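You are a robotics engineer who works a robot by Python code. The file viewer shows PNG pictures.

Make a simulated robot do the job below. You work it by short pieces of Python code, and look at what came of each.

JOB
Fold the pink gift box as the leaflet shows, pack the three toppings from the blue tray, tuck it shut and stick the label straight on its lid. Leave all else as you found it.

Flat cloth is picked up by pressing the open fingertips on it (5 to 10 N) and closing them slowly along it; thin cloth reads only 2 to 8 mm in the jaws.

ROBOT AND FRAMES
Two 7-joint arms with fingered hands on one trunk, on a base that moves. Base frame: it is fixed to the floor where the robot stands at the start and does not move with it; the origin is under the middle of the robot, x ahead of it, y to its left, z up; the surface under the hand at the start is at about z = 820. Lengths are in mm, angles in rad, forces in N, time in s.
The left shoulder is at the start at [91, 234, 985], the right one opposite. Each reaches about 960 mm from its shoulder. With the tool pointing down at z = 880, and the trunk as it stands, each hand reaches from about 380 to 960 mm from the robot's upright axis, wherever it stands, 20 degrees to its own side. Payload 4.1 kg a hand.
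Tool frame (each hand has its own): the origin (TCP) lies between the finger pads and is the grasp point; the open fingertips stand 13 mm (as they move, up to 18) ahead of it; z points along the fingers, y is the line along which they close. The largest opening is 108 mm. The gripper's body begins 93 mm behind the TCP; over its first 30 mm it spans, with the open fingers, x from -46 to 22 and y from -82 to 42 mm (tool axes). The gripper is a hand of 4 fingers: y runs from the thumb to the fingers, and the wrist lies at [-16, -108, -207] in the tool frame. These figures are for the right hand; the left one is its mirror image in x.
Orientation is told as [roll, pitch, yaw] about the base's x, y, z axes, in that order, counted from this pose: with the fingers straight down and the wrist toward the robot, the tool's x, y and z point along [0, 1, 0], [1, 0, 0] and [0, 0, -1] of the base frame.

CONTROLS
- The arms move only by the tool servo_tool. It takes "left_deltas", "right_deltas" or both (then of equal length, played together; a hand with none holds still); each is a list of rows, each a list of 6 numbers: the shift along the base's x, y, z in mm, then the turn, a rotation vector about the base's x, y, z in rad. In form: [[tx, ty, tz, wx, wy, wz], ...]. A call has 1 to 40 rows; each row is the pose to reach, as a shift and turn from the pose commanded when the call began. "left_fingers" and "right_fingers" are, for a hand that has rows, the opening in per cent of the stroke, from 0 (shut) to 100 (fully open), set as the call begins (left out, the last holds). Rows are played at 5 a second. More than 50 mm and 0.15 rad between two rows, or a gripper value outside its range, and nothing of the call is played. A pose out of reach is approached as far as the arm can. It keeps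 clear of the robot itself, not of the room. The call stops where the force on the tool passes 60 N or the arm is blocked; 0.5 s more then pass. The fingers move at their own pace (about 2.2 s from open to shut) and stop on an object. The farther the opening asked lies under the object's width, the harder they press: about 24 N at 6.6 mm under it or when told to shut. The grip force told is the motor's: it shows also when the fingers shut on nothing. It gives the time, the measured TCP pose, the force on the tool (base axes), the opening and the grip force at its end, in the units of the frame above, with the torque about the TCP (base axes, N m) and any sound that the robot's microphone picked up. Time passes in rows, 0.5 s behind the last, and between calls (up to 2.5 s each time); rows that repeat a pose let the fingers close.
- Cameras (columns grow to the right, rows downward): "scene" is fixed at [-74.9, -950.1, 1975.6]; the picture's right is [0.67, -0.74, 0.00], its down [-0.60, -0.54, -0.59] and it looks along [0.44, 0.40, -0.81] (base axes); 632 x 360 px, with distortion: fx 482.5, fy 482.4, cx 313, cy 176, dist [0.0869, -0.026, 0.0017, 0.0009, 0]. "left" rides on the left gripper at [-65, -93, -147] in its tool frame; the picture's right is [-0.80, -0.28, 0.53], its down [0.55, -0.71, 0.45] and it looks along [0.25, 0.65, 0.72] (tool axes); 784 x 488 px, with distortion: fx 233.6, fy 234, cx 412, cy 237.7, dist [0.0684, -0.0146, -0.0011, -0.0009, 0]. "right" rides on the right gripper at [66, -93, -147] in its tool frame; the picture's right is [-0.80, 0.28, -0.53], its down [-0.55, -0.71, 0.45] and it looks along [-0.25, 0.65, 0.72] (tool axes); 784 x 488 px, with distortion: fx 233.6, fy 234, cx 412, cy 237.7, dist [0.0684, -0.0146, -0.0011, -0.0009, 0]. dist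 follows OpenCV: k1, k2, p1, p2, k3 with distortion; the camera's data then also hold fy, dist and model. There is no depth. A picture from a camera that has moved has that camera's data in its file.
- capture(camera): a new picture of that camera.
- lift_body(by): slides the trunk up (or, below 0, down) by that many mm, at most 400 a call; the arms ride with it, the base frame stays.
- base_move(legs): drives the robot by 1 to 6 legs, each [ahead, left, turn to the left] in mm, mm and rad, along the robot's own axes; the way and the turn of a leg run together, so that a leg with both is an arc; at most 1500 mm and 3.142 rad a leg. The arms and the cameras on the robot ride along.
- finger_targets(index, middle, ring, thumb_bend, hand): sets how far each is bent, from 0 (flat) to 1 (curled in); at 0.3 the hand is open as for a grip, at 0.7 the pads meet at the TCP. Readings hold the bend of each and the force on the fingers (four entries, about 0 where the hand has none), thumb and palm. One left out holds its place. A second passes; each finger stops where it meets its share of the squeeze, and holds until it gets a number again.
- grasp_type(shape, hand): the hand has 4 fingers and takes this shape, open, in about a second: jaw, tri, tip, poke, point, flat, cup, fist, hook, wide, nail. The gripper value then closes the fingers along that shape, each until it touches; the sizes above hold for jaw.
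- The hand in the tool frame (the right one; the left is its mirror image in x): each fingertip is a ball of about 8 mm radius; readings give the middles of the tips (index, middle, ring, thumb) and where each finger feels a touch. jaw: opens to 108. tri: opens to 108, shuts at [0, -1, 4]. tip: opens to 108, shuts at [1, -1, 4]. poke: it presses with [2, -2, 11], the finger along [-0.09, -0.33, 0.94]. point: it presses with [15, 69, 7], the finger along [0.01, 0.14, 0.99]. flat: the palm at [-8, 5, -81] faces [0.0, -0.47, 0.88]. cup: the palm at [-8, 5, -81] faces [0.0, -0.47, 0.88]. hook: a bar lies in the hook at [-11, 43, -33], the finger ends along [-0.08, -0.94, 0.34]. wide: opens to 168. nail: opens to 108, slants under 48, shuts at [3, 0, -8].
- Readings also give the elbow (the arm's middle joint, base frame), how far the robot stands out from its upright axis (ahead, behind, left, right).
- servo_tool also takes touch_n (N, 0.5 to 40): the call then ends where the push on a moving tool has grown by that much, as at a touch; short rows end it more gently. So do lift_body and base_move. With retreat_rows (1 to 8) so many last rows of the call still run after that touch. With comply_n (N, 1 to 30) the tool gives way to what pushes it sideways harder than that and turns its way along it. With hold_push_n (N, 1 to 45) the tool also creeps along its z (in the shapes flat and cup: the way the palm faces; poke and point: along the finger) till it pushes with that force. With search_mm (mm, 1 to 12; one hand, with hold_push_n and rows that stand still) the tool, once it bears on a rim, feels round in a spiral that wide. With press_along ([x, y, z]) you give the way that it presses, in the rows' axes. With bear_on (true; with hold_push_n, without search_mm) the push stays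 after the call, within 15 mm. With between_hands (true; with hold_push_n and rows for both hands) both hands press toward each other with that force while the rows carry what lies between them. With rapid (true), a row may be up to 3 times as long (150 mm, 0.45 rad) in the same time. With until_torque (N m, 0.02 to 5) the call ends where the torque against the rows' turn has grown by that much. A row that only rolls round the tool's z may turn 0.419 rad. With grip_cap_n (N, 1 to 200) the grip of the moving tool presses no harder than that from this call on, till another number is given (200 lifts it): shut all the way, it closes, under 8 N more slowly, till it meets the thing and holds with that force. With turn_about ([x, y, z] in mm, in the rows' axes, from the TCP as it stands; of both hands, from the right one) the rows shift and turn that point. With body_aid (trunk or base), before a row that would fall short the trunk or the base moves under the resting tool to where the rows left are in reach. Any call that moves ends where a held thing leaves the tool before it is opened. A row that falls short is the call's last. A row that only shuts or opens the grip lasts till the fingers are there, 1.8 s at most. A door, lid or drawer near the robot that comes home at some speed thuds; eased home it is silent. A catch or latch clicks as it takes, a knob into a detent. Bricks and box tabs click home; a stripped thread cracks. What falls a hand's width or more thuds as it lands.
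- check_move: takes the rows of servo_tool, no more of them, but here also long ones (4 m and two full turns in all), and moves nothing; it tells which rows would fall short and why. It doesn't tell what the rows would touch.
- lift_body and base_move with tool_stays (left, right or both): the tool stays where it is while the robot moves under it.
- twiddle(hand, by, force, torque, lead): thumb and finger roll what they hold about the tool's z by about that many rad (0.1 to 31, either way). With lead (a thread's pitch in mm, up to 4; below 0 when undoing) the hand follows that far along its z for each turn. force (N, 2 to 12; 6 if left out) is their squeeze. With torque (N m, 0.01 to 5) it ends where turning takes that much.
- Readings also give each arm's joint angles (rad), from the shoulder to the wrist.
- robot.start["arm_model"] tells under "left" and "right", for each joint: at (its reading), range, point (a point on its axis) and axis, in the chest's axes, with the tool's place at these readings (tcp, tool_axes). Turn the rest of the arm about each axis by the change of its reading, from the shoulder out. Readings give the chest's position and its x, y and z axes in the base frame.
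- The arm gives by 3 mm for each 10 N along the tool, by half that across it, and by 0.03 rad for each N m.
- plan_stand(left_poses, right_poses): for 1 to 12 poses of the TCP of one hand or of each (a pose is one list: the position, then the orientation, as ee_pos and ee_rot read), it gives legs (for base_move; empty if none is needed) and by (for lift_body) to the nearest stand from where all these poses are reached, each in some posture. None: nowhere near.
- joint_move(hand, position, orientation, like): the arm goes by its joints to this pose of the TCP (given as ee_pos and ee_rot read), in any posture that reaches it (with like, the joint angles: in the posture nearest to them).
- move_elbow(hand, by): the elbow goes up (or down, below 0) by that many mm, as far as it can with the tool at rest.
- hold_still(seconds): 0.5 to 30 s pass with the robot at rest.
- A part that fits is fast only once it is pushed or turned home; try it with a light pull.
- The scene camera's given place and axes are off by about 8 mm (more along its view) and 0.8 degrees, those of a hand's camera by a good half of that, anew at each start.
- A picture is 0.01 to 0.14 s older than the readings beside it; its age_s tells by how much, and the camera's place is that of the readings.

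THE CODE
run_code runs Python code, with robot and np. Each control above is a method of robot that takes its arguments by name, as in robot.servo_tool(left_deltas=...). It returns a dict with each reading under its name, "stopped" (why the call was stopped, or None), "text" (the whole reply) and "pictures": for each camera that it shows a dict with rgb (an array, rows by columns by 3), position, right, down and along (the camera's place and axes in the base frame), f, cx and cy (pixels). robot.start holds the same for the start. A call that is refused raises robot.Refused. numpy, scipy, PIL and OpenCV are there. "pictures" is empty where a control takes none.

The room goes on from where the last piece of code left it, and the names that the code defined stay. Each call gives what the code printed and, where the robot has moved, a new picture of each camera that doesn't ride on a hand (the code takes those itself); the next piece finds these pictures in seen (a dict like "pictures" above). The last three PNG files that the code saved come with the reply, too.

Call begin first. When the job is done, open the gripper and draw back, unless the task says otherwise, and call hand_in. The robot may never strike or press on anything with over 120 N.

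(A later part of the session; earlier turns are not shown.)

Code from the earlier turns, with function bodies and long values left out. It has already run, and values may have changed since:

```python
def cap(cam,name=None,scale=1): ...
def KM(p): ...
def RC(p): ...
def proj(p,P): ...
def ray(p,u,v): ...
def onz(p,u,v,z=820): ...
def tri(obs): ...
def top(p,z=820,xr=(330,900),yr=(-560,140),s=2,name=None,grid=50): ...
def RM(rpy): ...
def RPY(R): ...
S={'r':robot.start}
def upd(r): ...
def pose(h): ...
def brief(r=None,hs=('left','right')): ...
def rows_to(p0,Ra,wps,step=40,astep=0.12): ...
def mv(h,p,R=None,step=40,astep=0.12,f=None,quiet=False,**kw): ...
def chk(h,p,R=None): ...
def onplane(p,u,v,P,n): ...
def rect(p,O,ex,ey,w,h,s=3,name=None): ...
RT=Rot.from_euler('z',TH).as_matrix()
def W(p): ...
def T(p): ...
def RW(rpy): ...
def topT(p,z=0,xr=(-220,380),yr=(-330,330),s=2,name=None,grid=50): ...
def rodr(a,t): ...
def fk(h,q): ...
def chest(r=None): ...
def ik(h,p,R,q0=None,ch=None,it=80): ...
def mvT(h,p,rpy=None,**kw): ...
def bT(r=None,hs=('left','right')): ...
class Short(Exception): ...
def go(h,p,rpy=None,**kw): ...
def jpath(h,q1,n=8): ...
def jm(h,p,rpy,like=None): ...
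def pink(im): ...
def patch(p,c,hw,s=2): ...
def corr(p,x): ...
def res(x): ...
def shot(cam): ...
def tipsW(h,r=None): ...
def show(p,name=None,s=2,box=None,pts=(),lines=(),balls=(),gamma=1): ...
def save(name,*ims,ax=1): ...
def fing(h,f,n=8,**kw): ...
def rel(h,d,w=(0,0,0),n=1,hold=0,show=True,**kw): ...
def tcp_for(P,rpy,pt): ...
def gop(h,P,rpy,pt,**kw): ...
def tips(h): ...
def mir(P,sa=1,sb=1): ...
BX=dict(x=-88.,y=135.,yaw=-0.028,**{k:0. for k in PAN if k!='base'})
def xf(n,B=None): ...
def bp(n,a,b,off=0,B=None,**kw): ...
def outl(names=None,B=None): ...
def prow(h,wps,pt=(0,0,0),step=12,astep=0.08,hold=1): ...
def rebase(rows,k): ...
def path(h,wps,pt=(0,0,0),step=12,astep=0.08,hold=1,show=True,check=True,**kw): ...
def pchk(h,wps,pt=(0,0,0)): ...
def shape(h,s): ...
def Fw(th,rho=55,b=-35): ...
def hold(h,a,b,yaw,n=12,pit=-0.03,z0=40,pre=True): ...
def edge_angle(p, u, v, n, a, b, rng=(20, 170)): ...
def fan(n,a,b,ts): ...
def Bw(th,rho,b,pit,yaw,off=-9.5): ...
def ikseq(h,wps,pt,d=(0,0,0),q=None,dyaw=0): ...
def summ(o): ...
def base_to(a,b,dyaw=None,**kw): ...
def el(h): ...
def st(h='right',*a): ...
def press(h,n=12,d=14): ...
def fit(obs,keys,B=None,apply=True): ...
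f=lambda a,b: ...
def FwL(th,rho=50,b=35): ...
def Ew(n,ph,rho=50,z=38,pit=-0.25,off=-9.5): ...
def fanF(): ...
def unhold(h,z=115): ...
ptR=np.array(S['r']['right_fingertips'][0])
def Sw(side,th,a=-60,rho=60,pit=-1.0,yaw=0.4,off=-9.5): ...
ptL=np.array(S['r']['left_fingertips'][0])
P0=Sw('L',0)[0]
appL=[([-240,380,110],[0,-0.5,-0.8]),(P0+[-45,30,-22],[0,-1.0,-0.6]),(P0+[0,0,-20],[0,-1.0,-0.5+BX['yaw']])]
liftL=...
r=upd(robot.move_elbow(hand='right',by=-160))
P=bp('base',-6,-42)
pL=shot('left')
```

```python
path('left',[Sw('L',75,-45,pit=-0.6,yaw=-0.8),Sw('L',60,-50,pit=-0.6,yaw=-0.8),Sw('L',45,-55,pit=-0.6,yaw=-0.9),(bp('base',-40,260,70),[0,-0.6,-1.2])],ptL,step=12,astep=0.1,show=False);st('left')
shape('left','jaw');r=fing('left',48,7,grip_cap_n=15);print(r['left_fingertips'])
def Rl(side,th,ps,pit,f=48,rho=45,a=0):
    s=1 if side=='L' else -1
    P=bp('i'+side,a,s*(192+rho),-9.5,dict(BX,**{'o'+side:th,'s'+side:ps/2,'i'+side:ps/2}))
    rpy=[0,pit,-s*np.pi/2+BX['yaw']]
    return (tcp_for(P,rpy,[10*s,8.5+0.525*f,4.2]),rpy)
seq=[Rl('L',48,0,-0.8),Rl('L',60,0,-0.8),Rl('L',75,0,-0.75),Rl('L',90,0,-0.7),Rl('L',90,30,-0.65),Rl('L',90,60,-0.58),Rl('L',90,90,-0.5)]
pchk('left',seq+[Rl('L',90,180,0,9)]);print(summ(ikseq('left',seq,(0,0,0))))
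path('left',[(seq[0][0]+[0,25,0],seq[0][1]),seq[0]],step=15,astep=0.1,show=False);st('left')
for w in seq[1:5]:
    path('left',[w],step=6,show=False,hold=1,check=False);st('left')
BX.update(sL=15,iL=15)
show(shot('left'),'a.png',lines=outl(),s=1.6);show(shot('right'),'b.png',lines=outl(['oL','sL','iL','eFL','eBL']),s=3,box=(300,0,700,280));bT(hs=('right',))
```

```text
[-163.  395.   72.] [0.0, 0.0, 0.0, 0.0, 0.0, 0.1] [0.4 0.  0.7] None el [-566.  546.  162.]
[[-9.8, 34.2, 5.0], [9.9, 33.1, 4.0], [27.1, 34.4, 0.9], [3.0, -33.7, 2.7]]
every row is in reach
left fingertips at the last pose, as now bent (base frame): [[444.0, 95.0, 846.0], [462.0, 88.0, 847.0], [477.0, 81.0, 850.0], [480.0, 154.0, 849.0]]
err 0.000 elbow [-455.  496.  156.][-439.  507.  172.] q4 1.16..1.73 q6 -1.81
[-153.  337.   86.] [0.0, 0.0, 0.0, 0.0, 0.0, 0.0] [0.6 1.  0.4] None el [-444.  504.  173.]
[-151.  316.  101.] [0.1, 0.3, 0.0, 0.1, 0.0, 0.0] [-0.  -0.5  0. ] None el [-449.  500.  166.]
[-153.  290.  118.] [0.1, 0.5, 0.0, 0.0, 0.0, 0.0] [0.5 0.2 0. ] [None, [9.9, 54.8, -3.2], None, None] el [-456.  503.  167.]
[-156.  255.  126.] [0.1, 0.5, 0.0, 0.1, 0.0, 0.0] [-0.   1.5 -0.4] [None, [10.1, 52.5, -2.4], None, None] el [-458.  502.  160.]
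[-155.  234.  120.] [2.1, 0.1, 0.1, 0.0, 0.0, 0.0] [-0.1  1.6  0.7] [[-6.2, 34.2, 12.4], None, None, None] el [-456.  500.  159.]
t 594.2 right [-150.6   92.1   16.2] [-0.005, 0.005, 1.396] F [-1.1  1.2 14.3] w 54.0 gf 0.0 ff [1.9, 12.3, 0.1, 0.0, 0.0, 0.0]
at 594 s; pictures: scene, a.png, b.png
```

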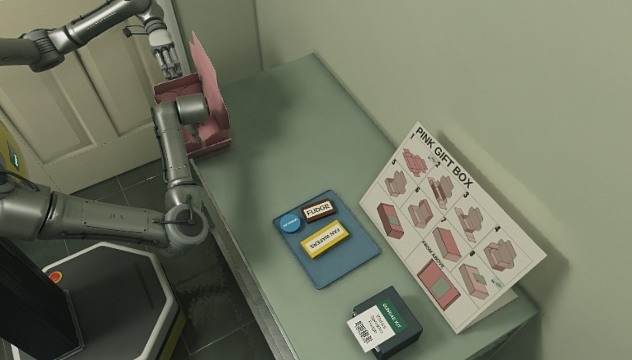

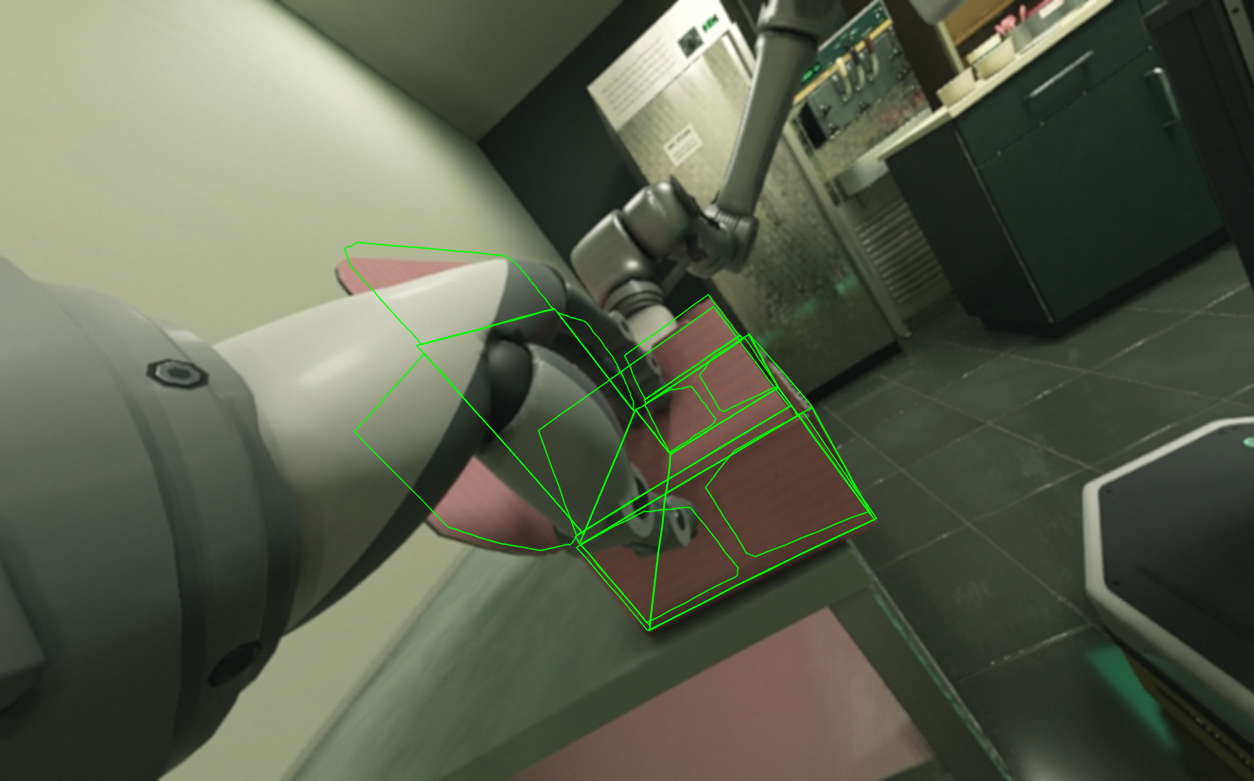

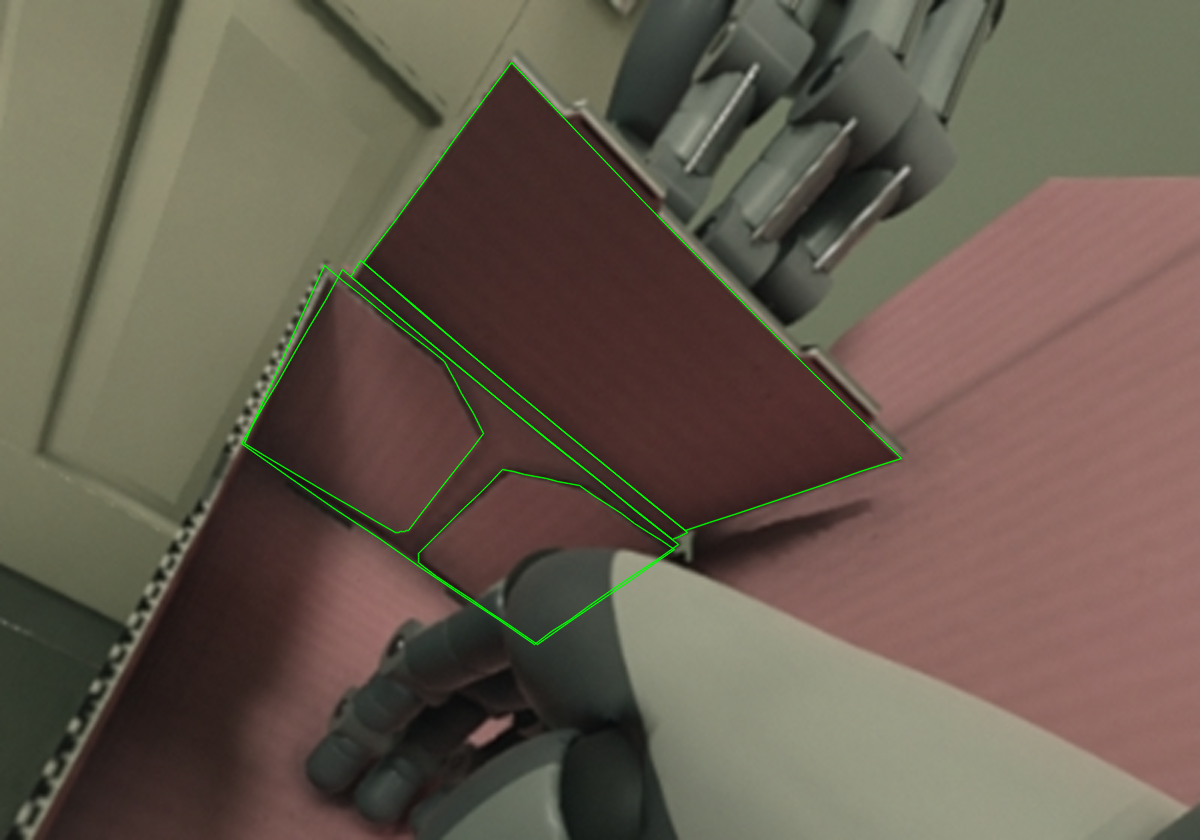

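```python
def stf(h,*a):
    r=S['r'];print(*a,tips(h)[[1,3]].round().tolist(),'w',r[h+'_grip_width'],r[h+'_finger forces'],(np.array(r[h+'_contact_force'])@RT).round(1),[l for l in r['text'].split('\n') if any(k in l.lower() for k in('click','sound','heard'))])
for ps,pit,f in [(60,-0.58,48),(75,-0.54,48),(90,-0.5,48),(105,-0.36,45),(120,-0.22,41)]:
    kw={} if f==48 else dict(f=f)
    path('left',[Rl('L',90,ps,pit,f)],step=5,astep=0.05,show=False,hold=1,check=False,**kw);stf('left',ps)
BX.update(sL=60,iL=60)
show(shot('left'),'a.png',lines=outl(['oL','sL','iL','F','base']),s=1.6);show(shot('right'),'b.png',lines=outl(['oL','sL','iL','eFL','eBL']),s=3,box=(300,0,700,280));bT(hs=('right',))
```

```text
60 [[-137.0, 211.0, 109.0], [-141.0, 268.0, 73.0]] w 53.4 [2.2, 0.1, 0.0, 0.0, 0.1, 0.0] [-0.1  0.9  1.2] []
75 [[-139.0, 203.0, 98.0], [-143.0, 261.0, 65.0]] w 51.9 [0.1, 1.8, 0.1, 0.1, 0.1, 0.0] [0.2 1.  2. ] []
90 [[-142.0, 197.0, 86.0], [-143.0, 258.0, 55.0]] w 52.1 [0.1, 2.0, 0.1, 0.1, 0.0, 0.0] [-0.1  0.8  1.8] []
105 [[-141.0, 198.0, 75.0], [-145.0, 256.0, 55.0]] w 46.2 [0.8, 0.8, 0.0, 0.0, 1.0, 0.0] [-0.5  1.4  2.2] []
120 [[-137.0, 198.0, 61.0], [-141.0, 255.0, 49.0]] w 41.6 [1.2, 0.3, 0.4, 0.1, 1.1, 0.0] [1.  1.1 3.7] []
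t 601.1 right [-150.4   91.9   16.2] [-0.003, 0.005, 1.394] F [ 0.8  0.4 14.8] w 54.4 gf 0.0 ff [10.2, 4.7, 0.0, 0.0, 0.1, 0.0]
at 601 s; pictures: scene, a.png, b.png
```

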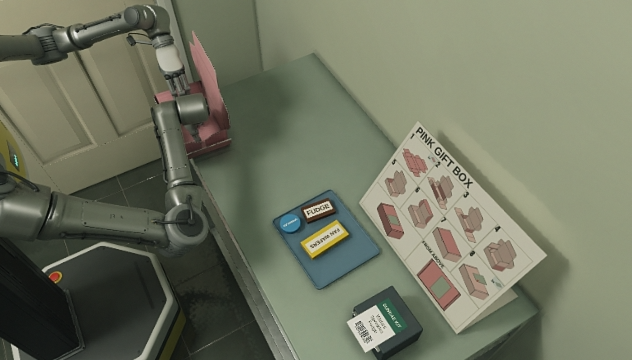

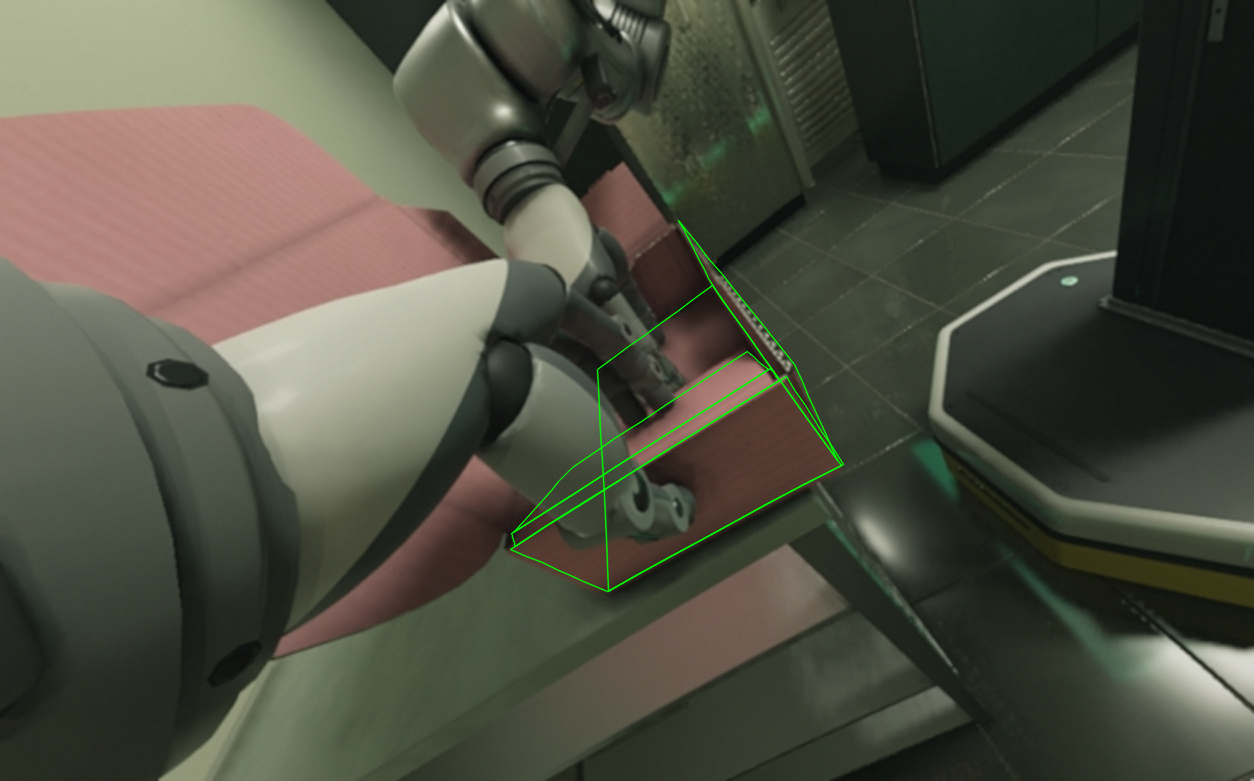

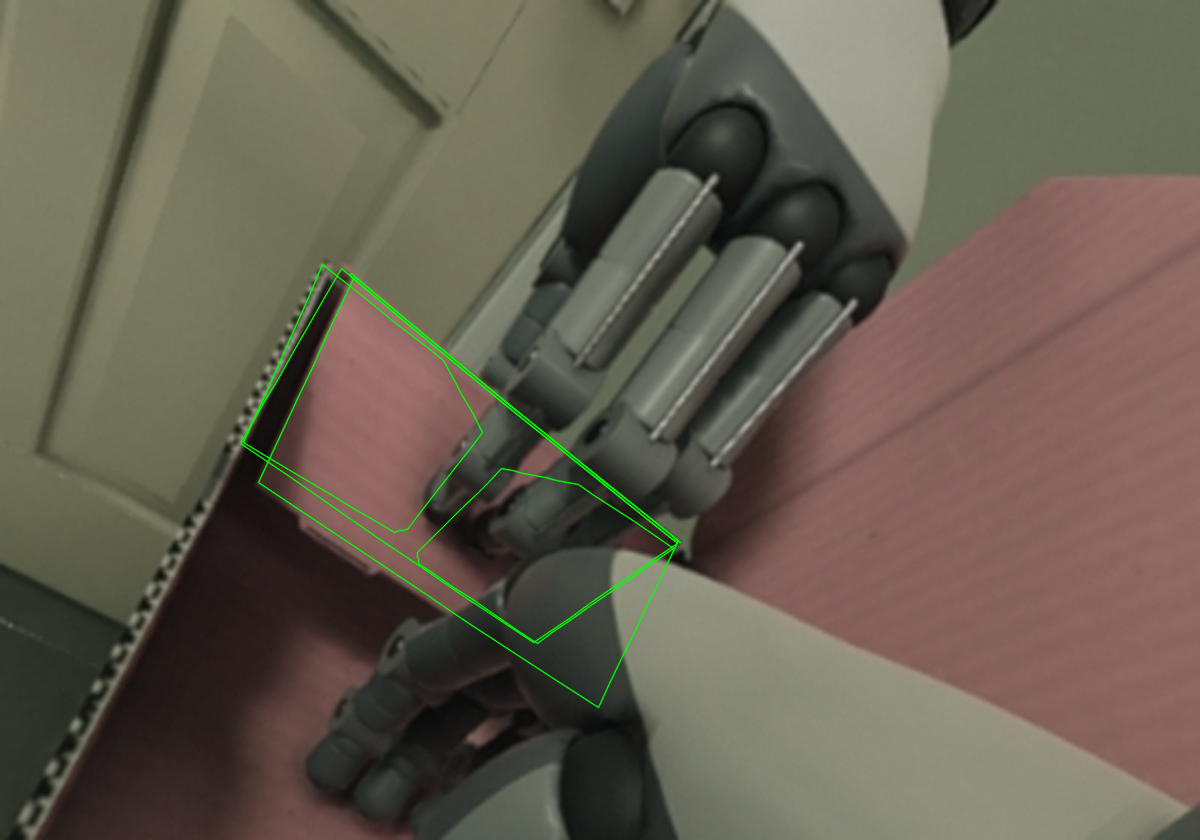

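```python
for ps,pit,f in [(135,-0.1,35),(150,-0.04,28),(165,0,19),(175,0,12)]:
    path('left',[Rl('L',90,ps,pit,f)],step=5,astep=0.05,show=False,hold=2,check=False,f=f);stf('left',ps)
BX.update(sL=88,iL=87)
a=show(shot('right'),s=2.4,box=(300,0,700,280))
path('left',[Rl('L',90,180,0,9)],step=5,show=False,hold=6,check=False,f=0);stf('left',180);print(S['r']['text'][-300:])
BX.update(sL=90,iL=90)
b=show(shot('right'),s=2.4,box=(300,0,700,280));save('b.png',a,b)
```

```text
135 [[-138.0, 203.0, 50.0], [-143.0, 255.0, 47.0]] w 35.0 [1.4, 1.2, 0.0, 0.1, 1.6, 0.0] [2.3 0.5 2.5] []
150 [[-139.0, 215.0, 40.0], [-145.0, 256.0, 39.0]] w 27.4 [1.9, 0.5, 0.0, 0.0, 2.4, 0.1] [0.  0.9 3.2] []
165 [[-138.0, 219.0, 36.0], [-145.0, 255.0, 37.0]] w 24.1 [8.3, 2.6, 0.1, 0.1, 10.7, 0.0] [-1.3  2.1 10.4] []
175 [[-139.0, 221.0, 34.0], [-145.0, 254.0, 36.0]] w 23.8 [12.9, 7.8, 2.6, 0.1, 14.3, 0.1] [-2.6 -3.7 22.8] []
180 [[-137.0, 219.0, 34.0], [-144.0, 254.0, 36.0]] w 25.6 [17.5, 8.6, 5.5, 0.0, 12.0, 0.0] [ -6.2 -12.3  33.2] []
n about the tool's z of: [2.793, -2.793]
trunk travel left (down, up): [-728.0, 212.0]
robot x, y, heading: [-126.8, 73.5, -0.31]
stands out: [627.0, 289.0, 570.0, 398.0]
chest position: [-129.2, 68.9, 1222.3]
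chest axes: [[0.9534, -0.3016, 0.0009], [0.3016, 0.9534, 0.0016], [-0.0013, -0.0012, 1.0]]
at 609 s; pictures: scene, b.png
```

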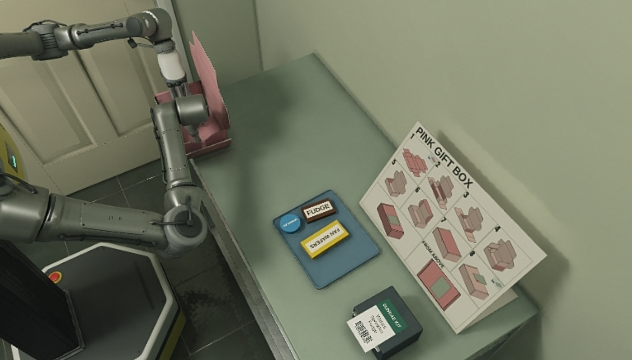

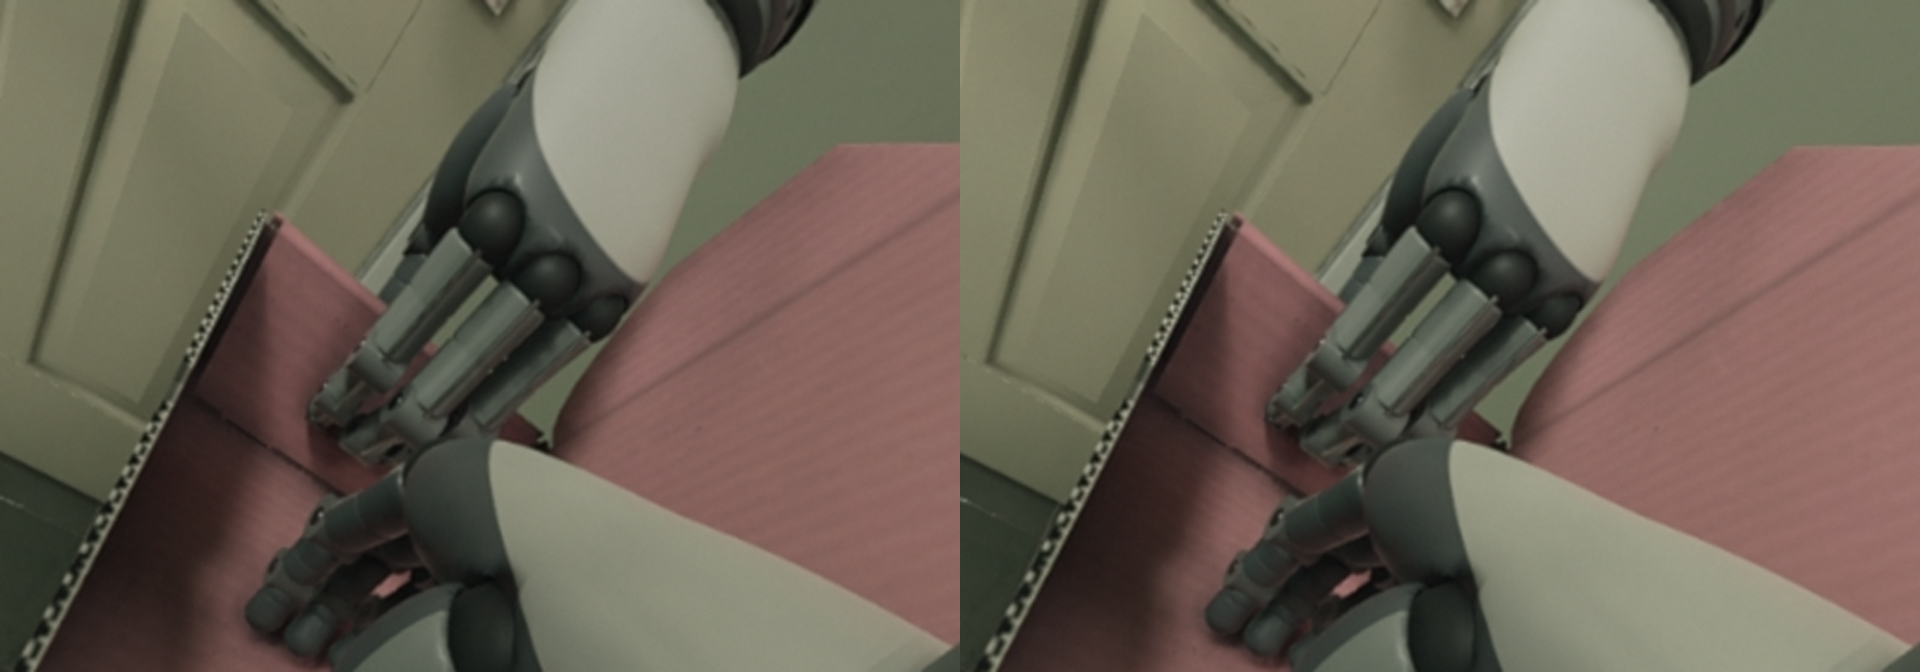

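```python
for k in range(5):
    rel('left',[0,-1 if k<3 else 0,3],n=1,hold=2,show=False);stf('left',k)
    if S['r']['left_contact_force'][2]<-2:break
a=show(shot('right'),s=2.4,box=(300,0,700,280),lines=outl(['iL']));b=show(shot('left'),s=2.4,box=(280,150,640,430));save('b.png',a,b);bT()
```

```text
0 [[-137.0, 219.0, 34.0], [-145.0, 254.0, 36.0]] w 25.9 [16.2, 7.5, 5.0, 0.0, 11.7, 0.0] [ -4.  -10.1  26.8] []
1 [[-136.0, 221.0, 35.0], [-144.0, 254.0, 37.0]] w 25.5 [14.0, 6.7, 4.2, 0.0, 11.4, 0.0] [-3.4 -7.4 21.4] []
2 [[-138.0, 221.0, 36.0], [-145.0, 256.0, 37.0]] w 24.1 [11.9, 6.3, 3.0, 0.0, 11.2, 0.0] [-2.5 -6.3 16.1] []
3 [[-139.0, 222.0, 35.0], [-145.0, 255.0, 37.0]] w 23.4 [10.4, 5.3, 2.4, 0.1, 10.2, 0.1] [-0.7 -5.8 10.1] []
4 [[-138.0, 223.0, 35.0], [-144.0, 255.0, 36.0]] w 22.9 [9.5, 5.1, 2.4, 0.0, 10.1, 0.1] [-0.1 -6.4  5.2] []
t 614.1 left [-145.2  242.2   38.7] [-0.005, -0.001, -1.64] F [-0.1 -6.4  5.2] w 22.9 gf 14.5 ff [9.5, 5.1, 2.4, 0.0, 10.1, 0.1] 
t 614.1 right [-153.2   91.2   15.7] [-0.001, 0.004, 1.398] F [-0.4 -1.2 15. ] w 54.1 gf 0.0 ff [7.8, 6.6, 0.0, 0.0, 0.0, 0.1]
at 614 s; pictures: scene, b.png
```

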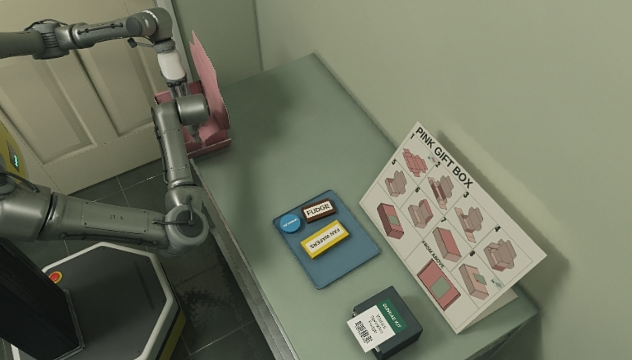

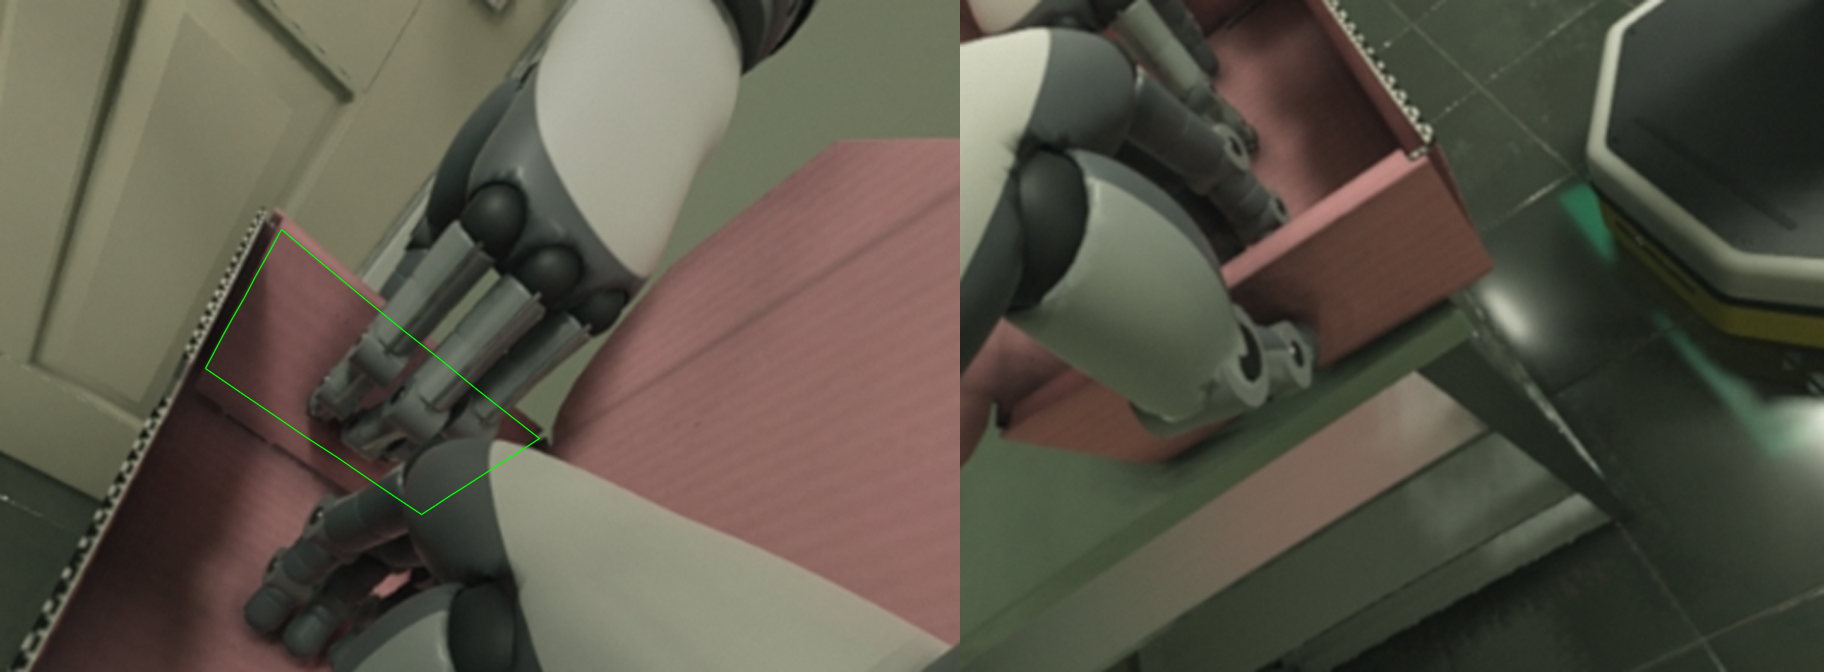

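```python
for k in range(3):
    rel('left',[0,-1.5,2.5],n=1,hold=2,show=False);stf('left',k)
    if S['r']['left_contact_force'][2]<-1.5:break
r=fing('left',0,6,grip_cap_n=24);stf('left');
a=show(shot('right'),s=2.4,box=(300,0,700,280),lines=outl(['iL']));b=show(shot('left'),s=2.4,box=(280,150,640,430));save('b.png',a,b);bT()
```

```text
0 [[-137.0, 222.0, 35.0], [-144.0, 255.0, 37.0]] w 22.4 [8.2, 4.2, 2.0, 0.0, 10.3, 0.1] [-1.1 -4.1  1.3] []
1 [[-137.0, 221.0, 37.0], [-144.0, 255.0, 38.0]] w 21.8 [7.1, 4.3, 1.3, 0.0, 10.5, 0.0] [ 1.4 -3.4  0.2] []
2 [[-138.0, 223.0, 38.0], [-146.0, 255.0, 40.0]] w 19.8 [6.0, 2.9, 1.0, 0.0, 11.0, 0.1] [ 0.4 -1.3 -1.5] []
[[-139.0, 225.0, 39.0], [-146.0, 255.0, 39.0]] w 16.7 [9.9, 4.5, 0.7, 0.0, 18.6, 0.0] [ 0.8  2.7 -0.9] []
t 618.8 left [-146.6  242.1   42. ] [-0.006, 0.005, -1.636] F [ 0.8  2.7 -0.9] w 16.7 gf 23.8 ff [9.9, 4.5, 0.7, 0.0, 18.6, 0.0] 
t 618.8 right [-152.1   93.7   17.8] [-0.004, 0.006, 1.402] F [-2.7 -1.8 14.1] w 54.3 gf 0.0 ff [3.7, 11.3, 0.0, 0.1, 0.0, 0.1]
at 619 s; pictures: scene, b.png
```

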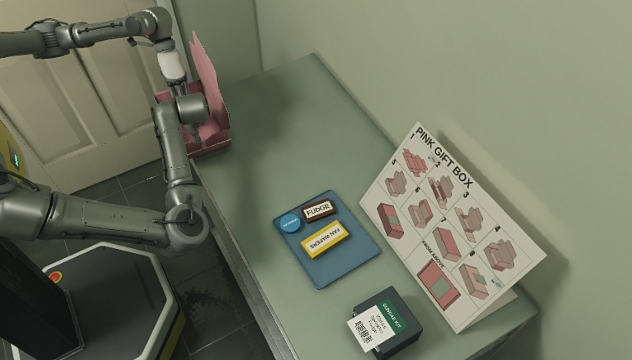

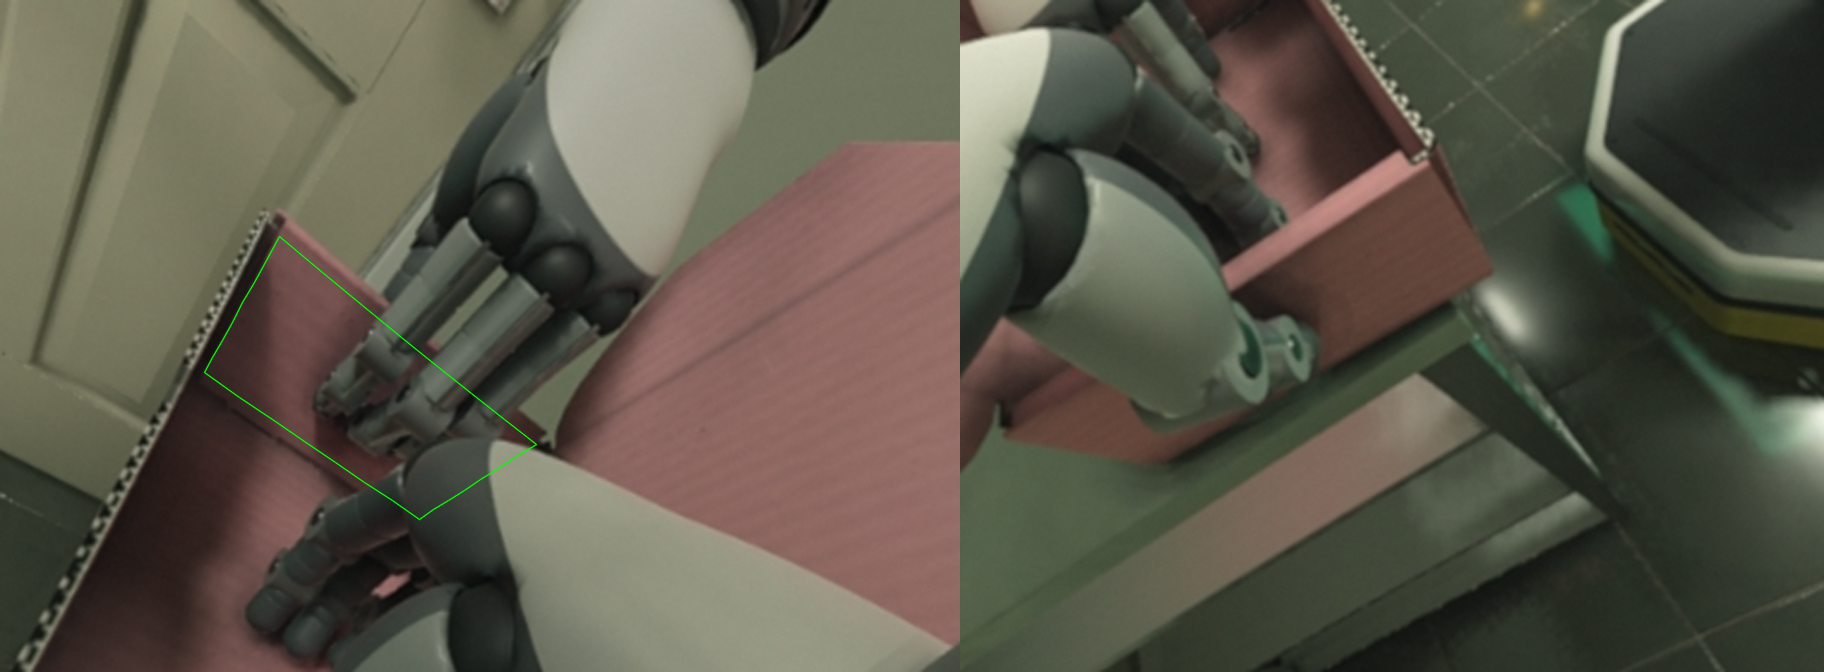

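```python
for k in range(4):
    r=fing('left',0,8);stf('left',k)
a=show(shot('right'),s=2.4,box=(300,0,700,280),lines=outl(['iL']));b=show(shot('left'),s=2.4,box=(280,150,640,430));save('b.png',a,b);bT()
```

```text
0 [[-139.0, 227.0, 39.0], [-147.0, 255.0, 41.0]] w 15.9 [9.9, 4.3, 0.6, 0.0, 17.9, 0.1] [-0.5  2.1  0.3] []
1 [[-139.0, 227.0, 39.0], [-147.0, 255.0, 40.0]] w 15.2 [9.5, 4.1, 0.4, 0.1, 17.8, 0.1] [ 0.6  3.1 -0.7] []
2 [[-138.0, 228.0, 39.0], [-147.0, 254.0, 41.0]] w 14.9 [8.9, 3.5, 1.3, 0.0, 17.0, 0.0] [-0.4  3.1 -1.3] []
3 [[-137.0, 231.0, 39.0], [-147.0, 252.0, 41.0]] w 9.8 [8.6, 4.2, 2.4, 0.0, 19.1, 0.1] [1.5 3.3 0. ] []
t 627.3 left [-146.6  242.6   42. ] [-0.006, 0.007, -1.636] F [1.5 3.3 0. ] w 9.8 gf 23.7 ff [8.6, 4.2, 2.4, 0.0, 19.1, 0.1] 
t 627.3 right [-150.8   90.5   16.7] [-0.001, 0.008, 1.399] F [-1.8 -3.2 14.9] w 53.6 gf 0.1 ff [7.2, 7.5, 0.1, 0.0, 0.1, 0.0]
at 627 s; pictures: scene, b.png
```

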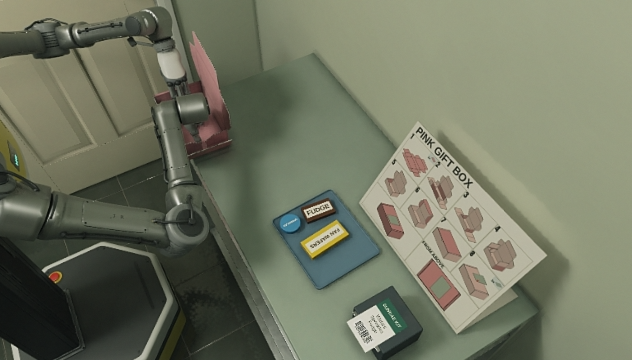

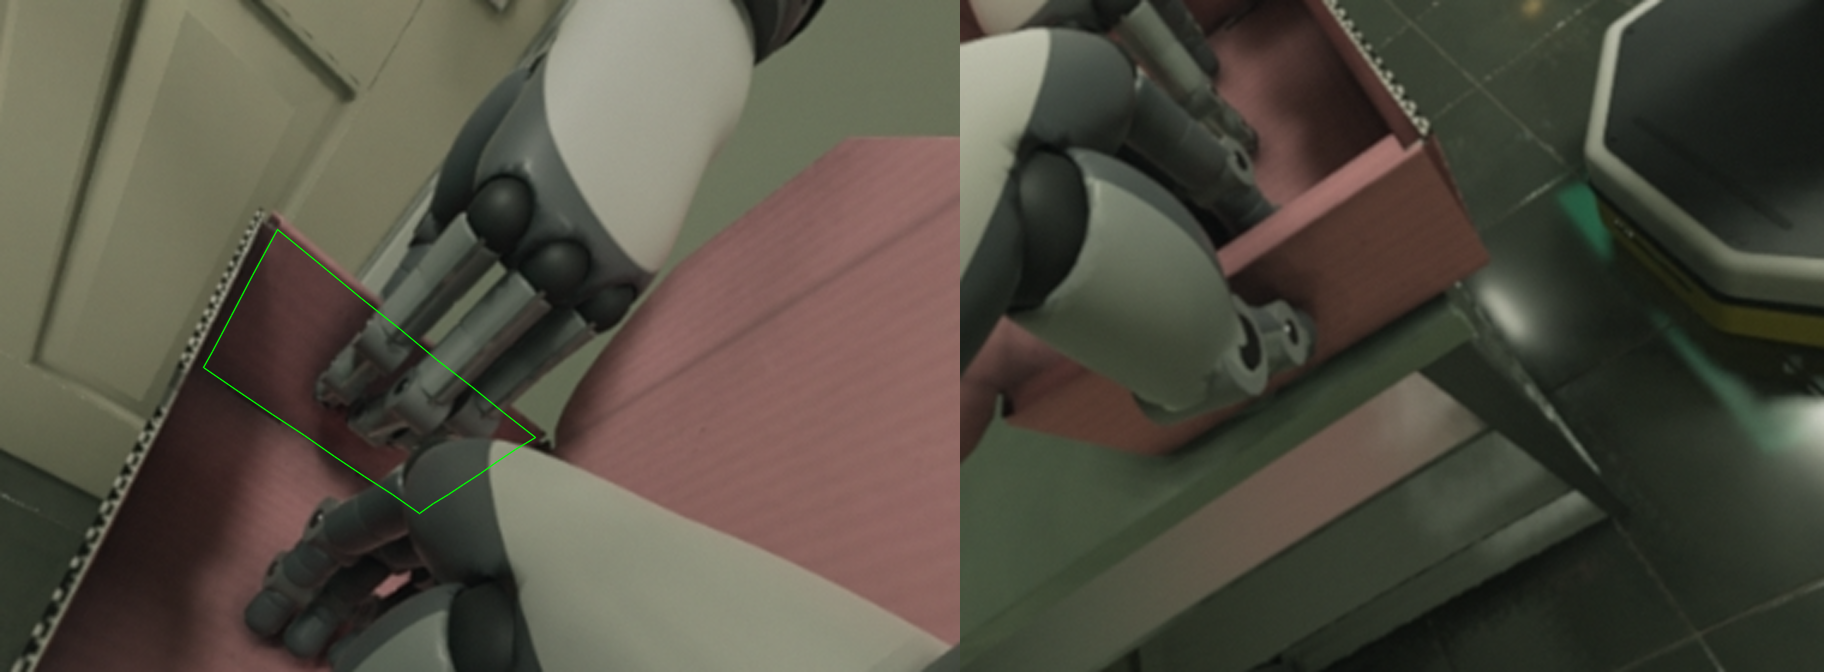

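```python
print(S['r']['text'][-420:])
r=fing('left',0,6);stf('left')
for k in range(3):
    rel('left',[0,0.7,-2],n=1,hold=3,show=False);stf('left',k)
a=show(shot('right'),s=4,box=(370,60,600,240),gamma=0.7);b=show(shot('left'),s=4,box=(380,170,620,350),gamma=0.7);save('b.png',a,b);bT();print(S['r'].keys())
```

```text
t angles: [0.812, 0.421, -1.009, 1.85, 0.97, -1.157, -0.061]
right_elbow: [129.2, -356.8, 993.3]
left joints allow a turn about the tool's z of: [2.793, -2.793]
trunk travel left (down, up): [-728.0, 212.0]
robot x, y, heading: [-126.8, 73.5, -0.31]
stands out: [628.0, 289.0, 574.0, 398.0]
chest position: [-123.3, 70.6, 1221.9]
chest axes: [[0.9534, -0.3016, -0.0031], [0.3016, 0.9534, -0.0012], [0.0033, 0.0002, 1.0]]
[[-138.0, 231.0, 39.0], [-147.0, 252.0, 41.0]] w 9.8 [8.6, 4.2, 2.6, 0.0, 19.4, 0.0] [ 0.7  4.2 -0.3] []
0 [[-137.0, 231.0, 37.0], [-146.0, 252.0, 40.0]] w 9.8 [9.1, 4.5, 2.6, 0.1, 18.7, 0.0] [-0.9  2.4  0. ] []
1 [[-137.0, 231.0, 37.0], [-146.0, 252.0, 39.0]] w 9.8 [9.8, 4.9, 2.9, 0.0, 19.2, 0.0] [ 0.1  1.8 -0.4] []
2 [[-137.0, 230.0, 37.0], [-147.0, 252.0, 38.0]] w 9.8 [10.7, 5.0, 3.2, 0.1, 19.9, 0.0] [0.4 1.7 3.2] []
t 632.9 left [-146.3  243.1   39.5] [-0.005, 0.004, -1.636] F [0.4 1.7 3.2] w 9.8 gf 23.9 ff [10.7, 5.0, 3.2, 0.1, 19.9, 0.0] 
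t 632.9 right [-150.8   91.8   16.4] [-0.001, 0.007, 1.396] F [ 2.1  0.1 12.9] w 54.7 gf 0.1 ff [6.2, 7.2, 0.0, 0.1, 0.0, 0.0] 
dict_keys(['stopped', 'text', 'clock', 'left_ee_pos', 'left_ee_rot', 'left_contact_force', 'left_mean force', 'left_moment', 'left_grip_width', 'left_grasp_force', 'left_shape', 'left_bend', 'left_finger forces', 'left_fingertips', 'left_touch', 'left_joint angles', 'left_elbow', 'right_ee_pos', 'right_ee_rot', 'right_contact_force', 'right_mean force', 'right_still pressing with', 'right_moment', 'right_grip_width', 'right_grasp_force', 'right_shape', 'right_bend', 'right_finger forces', 'right_fingertips', 'right_touch', 'right_joint angles', 'right_elbow', "left joints allow a turn about the tool's z of", 'trunk travel left (down, up)', 'robot x, y, heading', 'stands out', 'chest position', 'chest axes', 'pictures'])
at 633 s; pictures: scene, b.png
```

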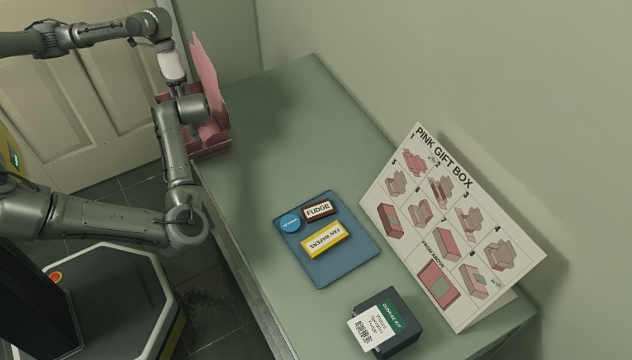

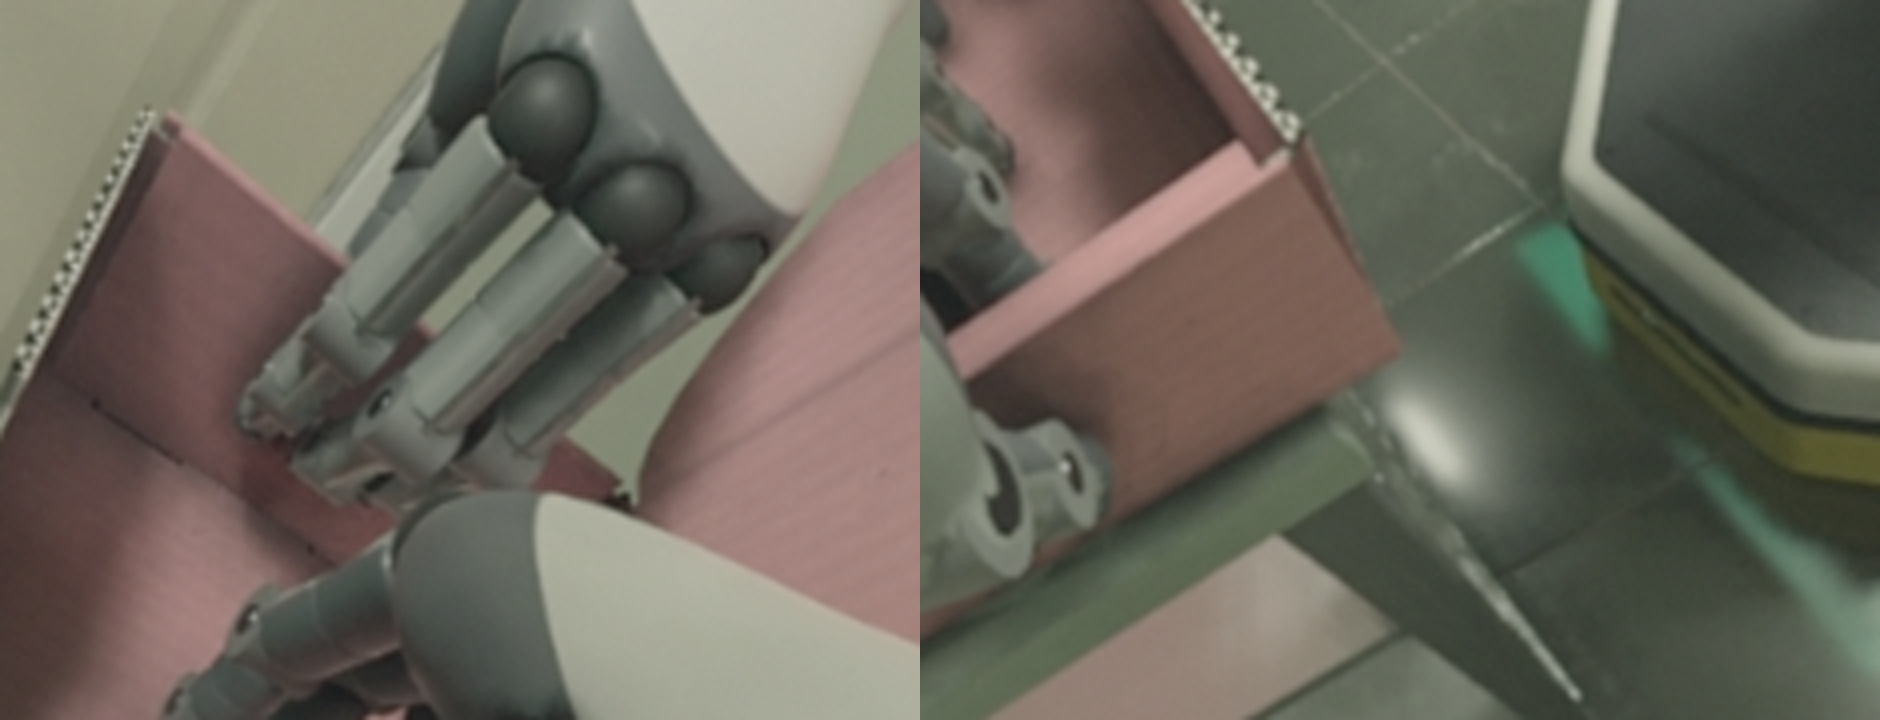

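```python
r=fing('left',22,6);stf('left')
a=show(shot('right'),s=4,box=(370,60,600,240),gamma=0.7)
r=fing('left',40,6);stf('left')
b=show(shot('right'),s=4,box=(370,60,600,240),gamma=0.7);save('b.png',a,b)
```

```text
[[-140.0, 223.0, 35.0], [-146.0, 264.0, 37.0]] w 24.5 [0.0, 0.0, 0.1, 0.0, 0.0, 0.1] [ 0.3 -0.2 -0.1] ['heard: click, click']
[[-141.0, 214.0, 36.0], [-144.0, 274.0, 36.0]] w 42.3 [0.1, 0.0, 0.0, 0.0, 0.0, 0.0] [-0.3  0.3 -0.2] []
at 637 s; pictures: scene, b.png
```

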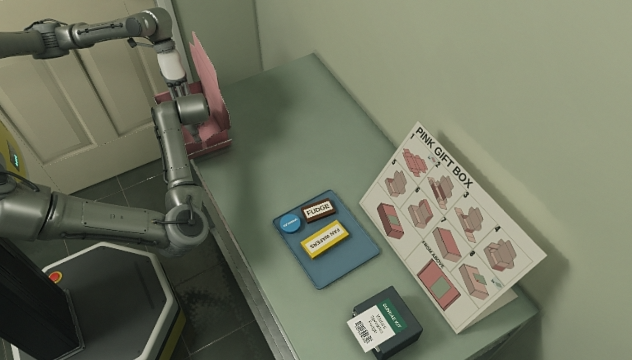

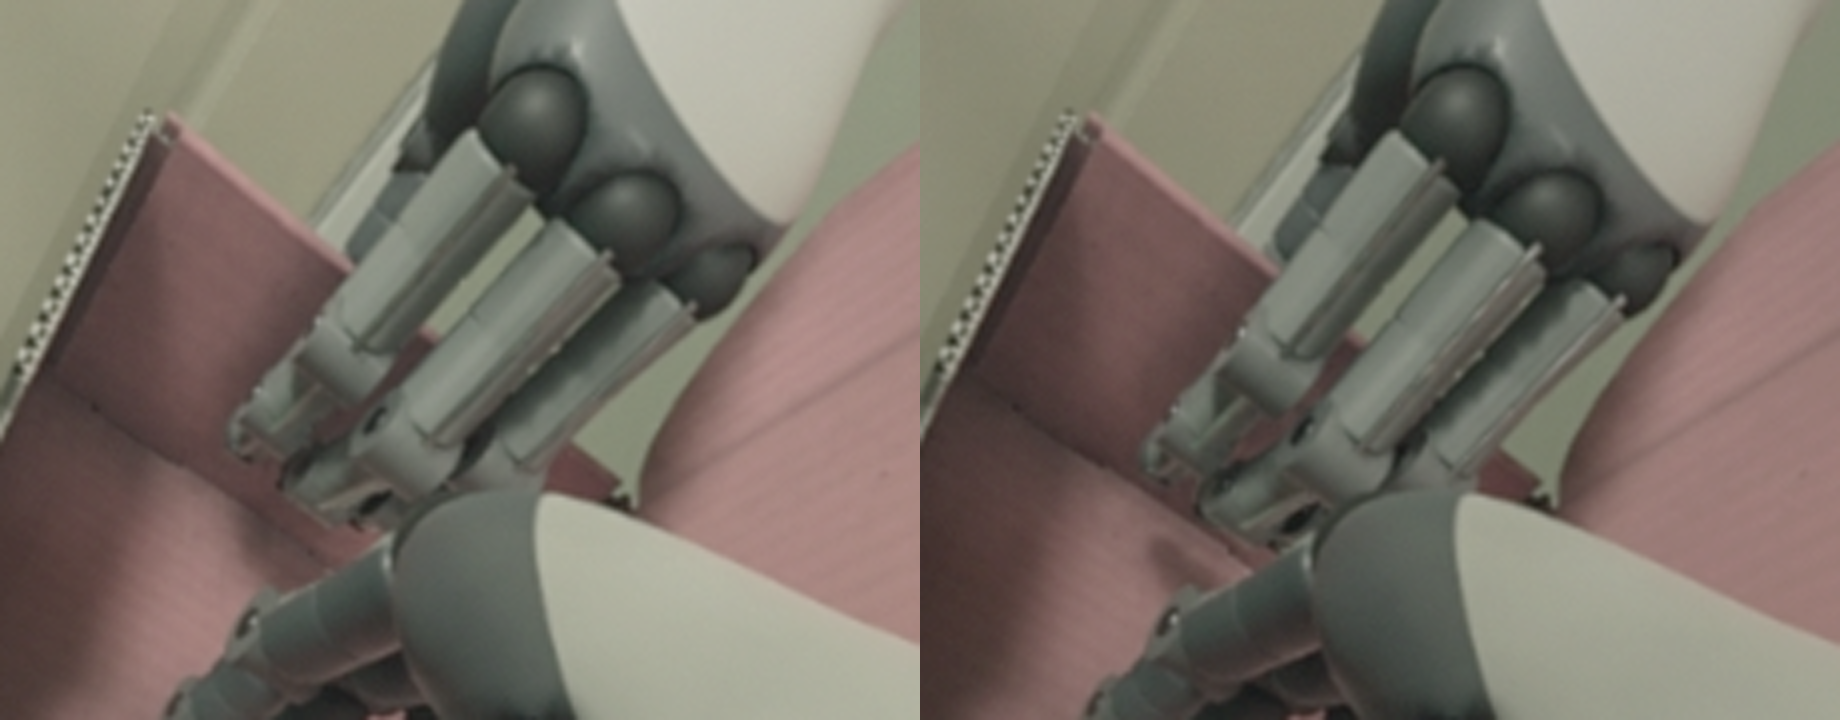

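```python
P=T(pose('left')[0]);path('left',[(P+[0,0,85],None)],step=20,show=False)
unhold('right',z=155)
seq=[Rl('R',48,0,-0.8,57,55),Rl('R',60,0,-0.8,57,55),Rl('R',75,0,-0.75,57,55),Rl('R',90,0,-0.7,57,55),Rl('R',90,30,-0.65,57,55),Rl('R',90,60,-0.56,57,55)]
path('right',[(bp('base',-15,-270,160),[0,-0.2,1.45]),(seq[0][0]+[0,-35,25],seq[0][1])],step=25,astep=0.1,f=57,grip_cap_n=15);print(el('right'))
fing('left',50,4,grip_cap_n=15)
P=bp('base',-6,42);path('left',[([P[0],P[1],120],[0,0.01,-1.52]),([P[0],P[1],40],None)],step=20,show=False)
hold('left',-6,42,-1.46,n=14,pre=False,pit=0.012);print(tips('left'))
pL=shot('left');pR=shot('right');show(pL,'a.png',lines=outl(),s=1.6);show(pR,'b.png',lines=outl(),s=1.6);pchk('right',seq)
```

```text
t 645.3 right [-169.6 -141.4   93.7] [0.004, -0.802, 1.504] F [-0.4 -0.6  0.1] w 61.0 gf 0.1 ff [0.1, 0.0, 0.0, 0.1, 0.0, 0.1] 
[-497. -471.  136.]
t 653.6 left [-146.7  172.9   15.2] [0.0, 0.002, -1.525] F [-2.4  2.1 15.1] w 53.1 gf 0.0 ff [8.4, 6.3, 0.0, 0.1, 0.3, 0.0] 
[[-154.27  138.22   11.33]
 [-135.1   139.29   11.23]
 [-118.88  139.33   14.83]
 [-145.15  208.     12.67]]
every row is in reach
right fingertips at the last pose, as now bent (base frame): [[391.0, -45.0, 933.0], [408.0, -51.0, 933.0], [425.0, -59.0, 937.0], [379.0, -111.0, 893.0]]
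at 654 s; pictures: scene, a.png, b.png
```

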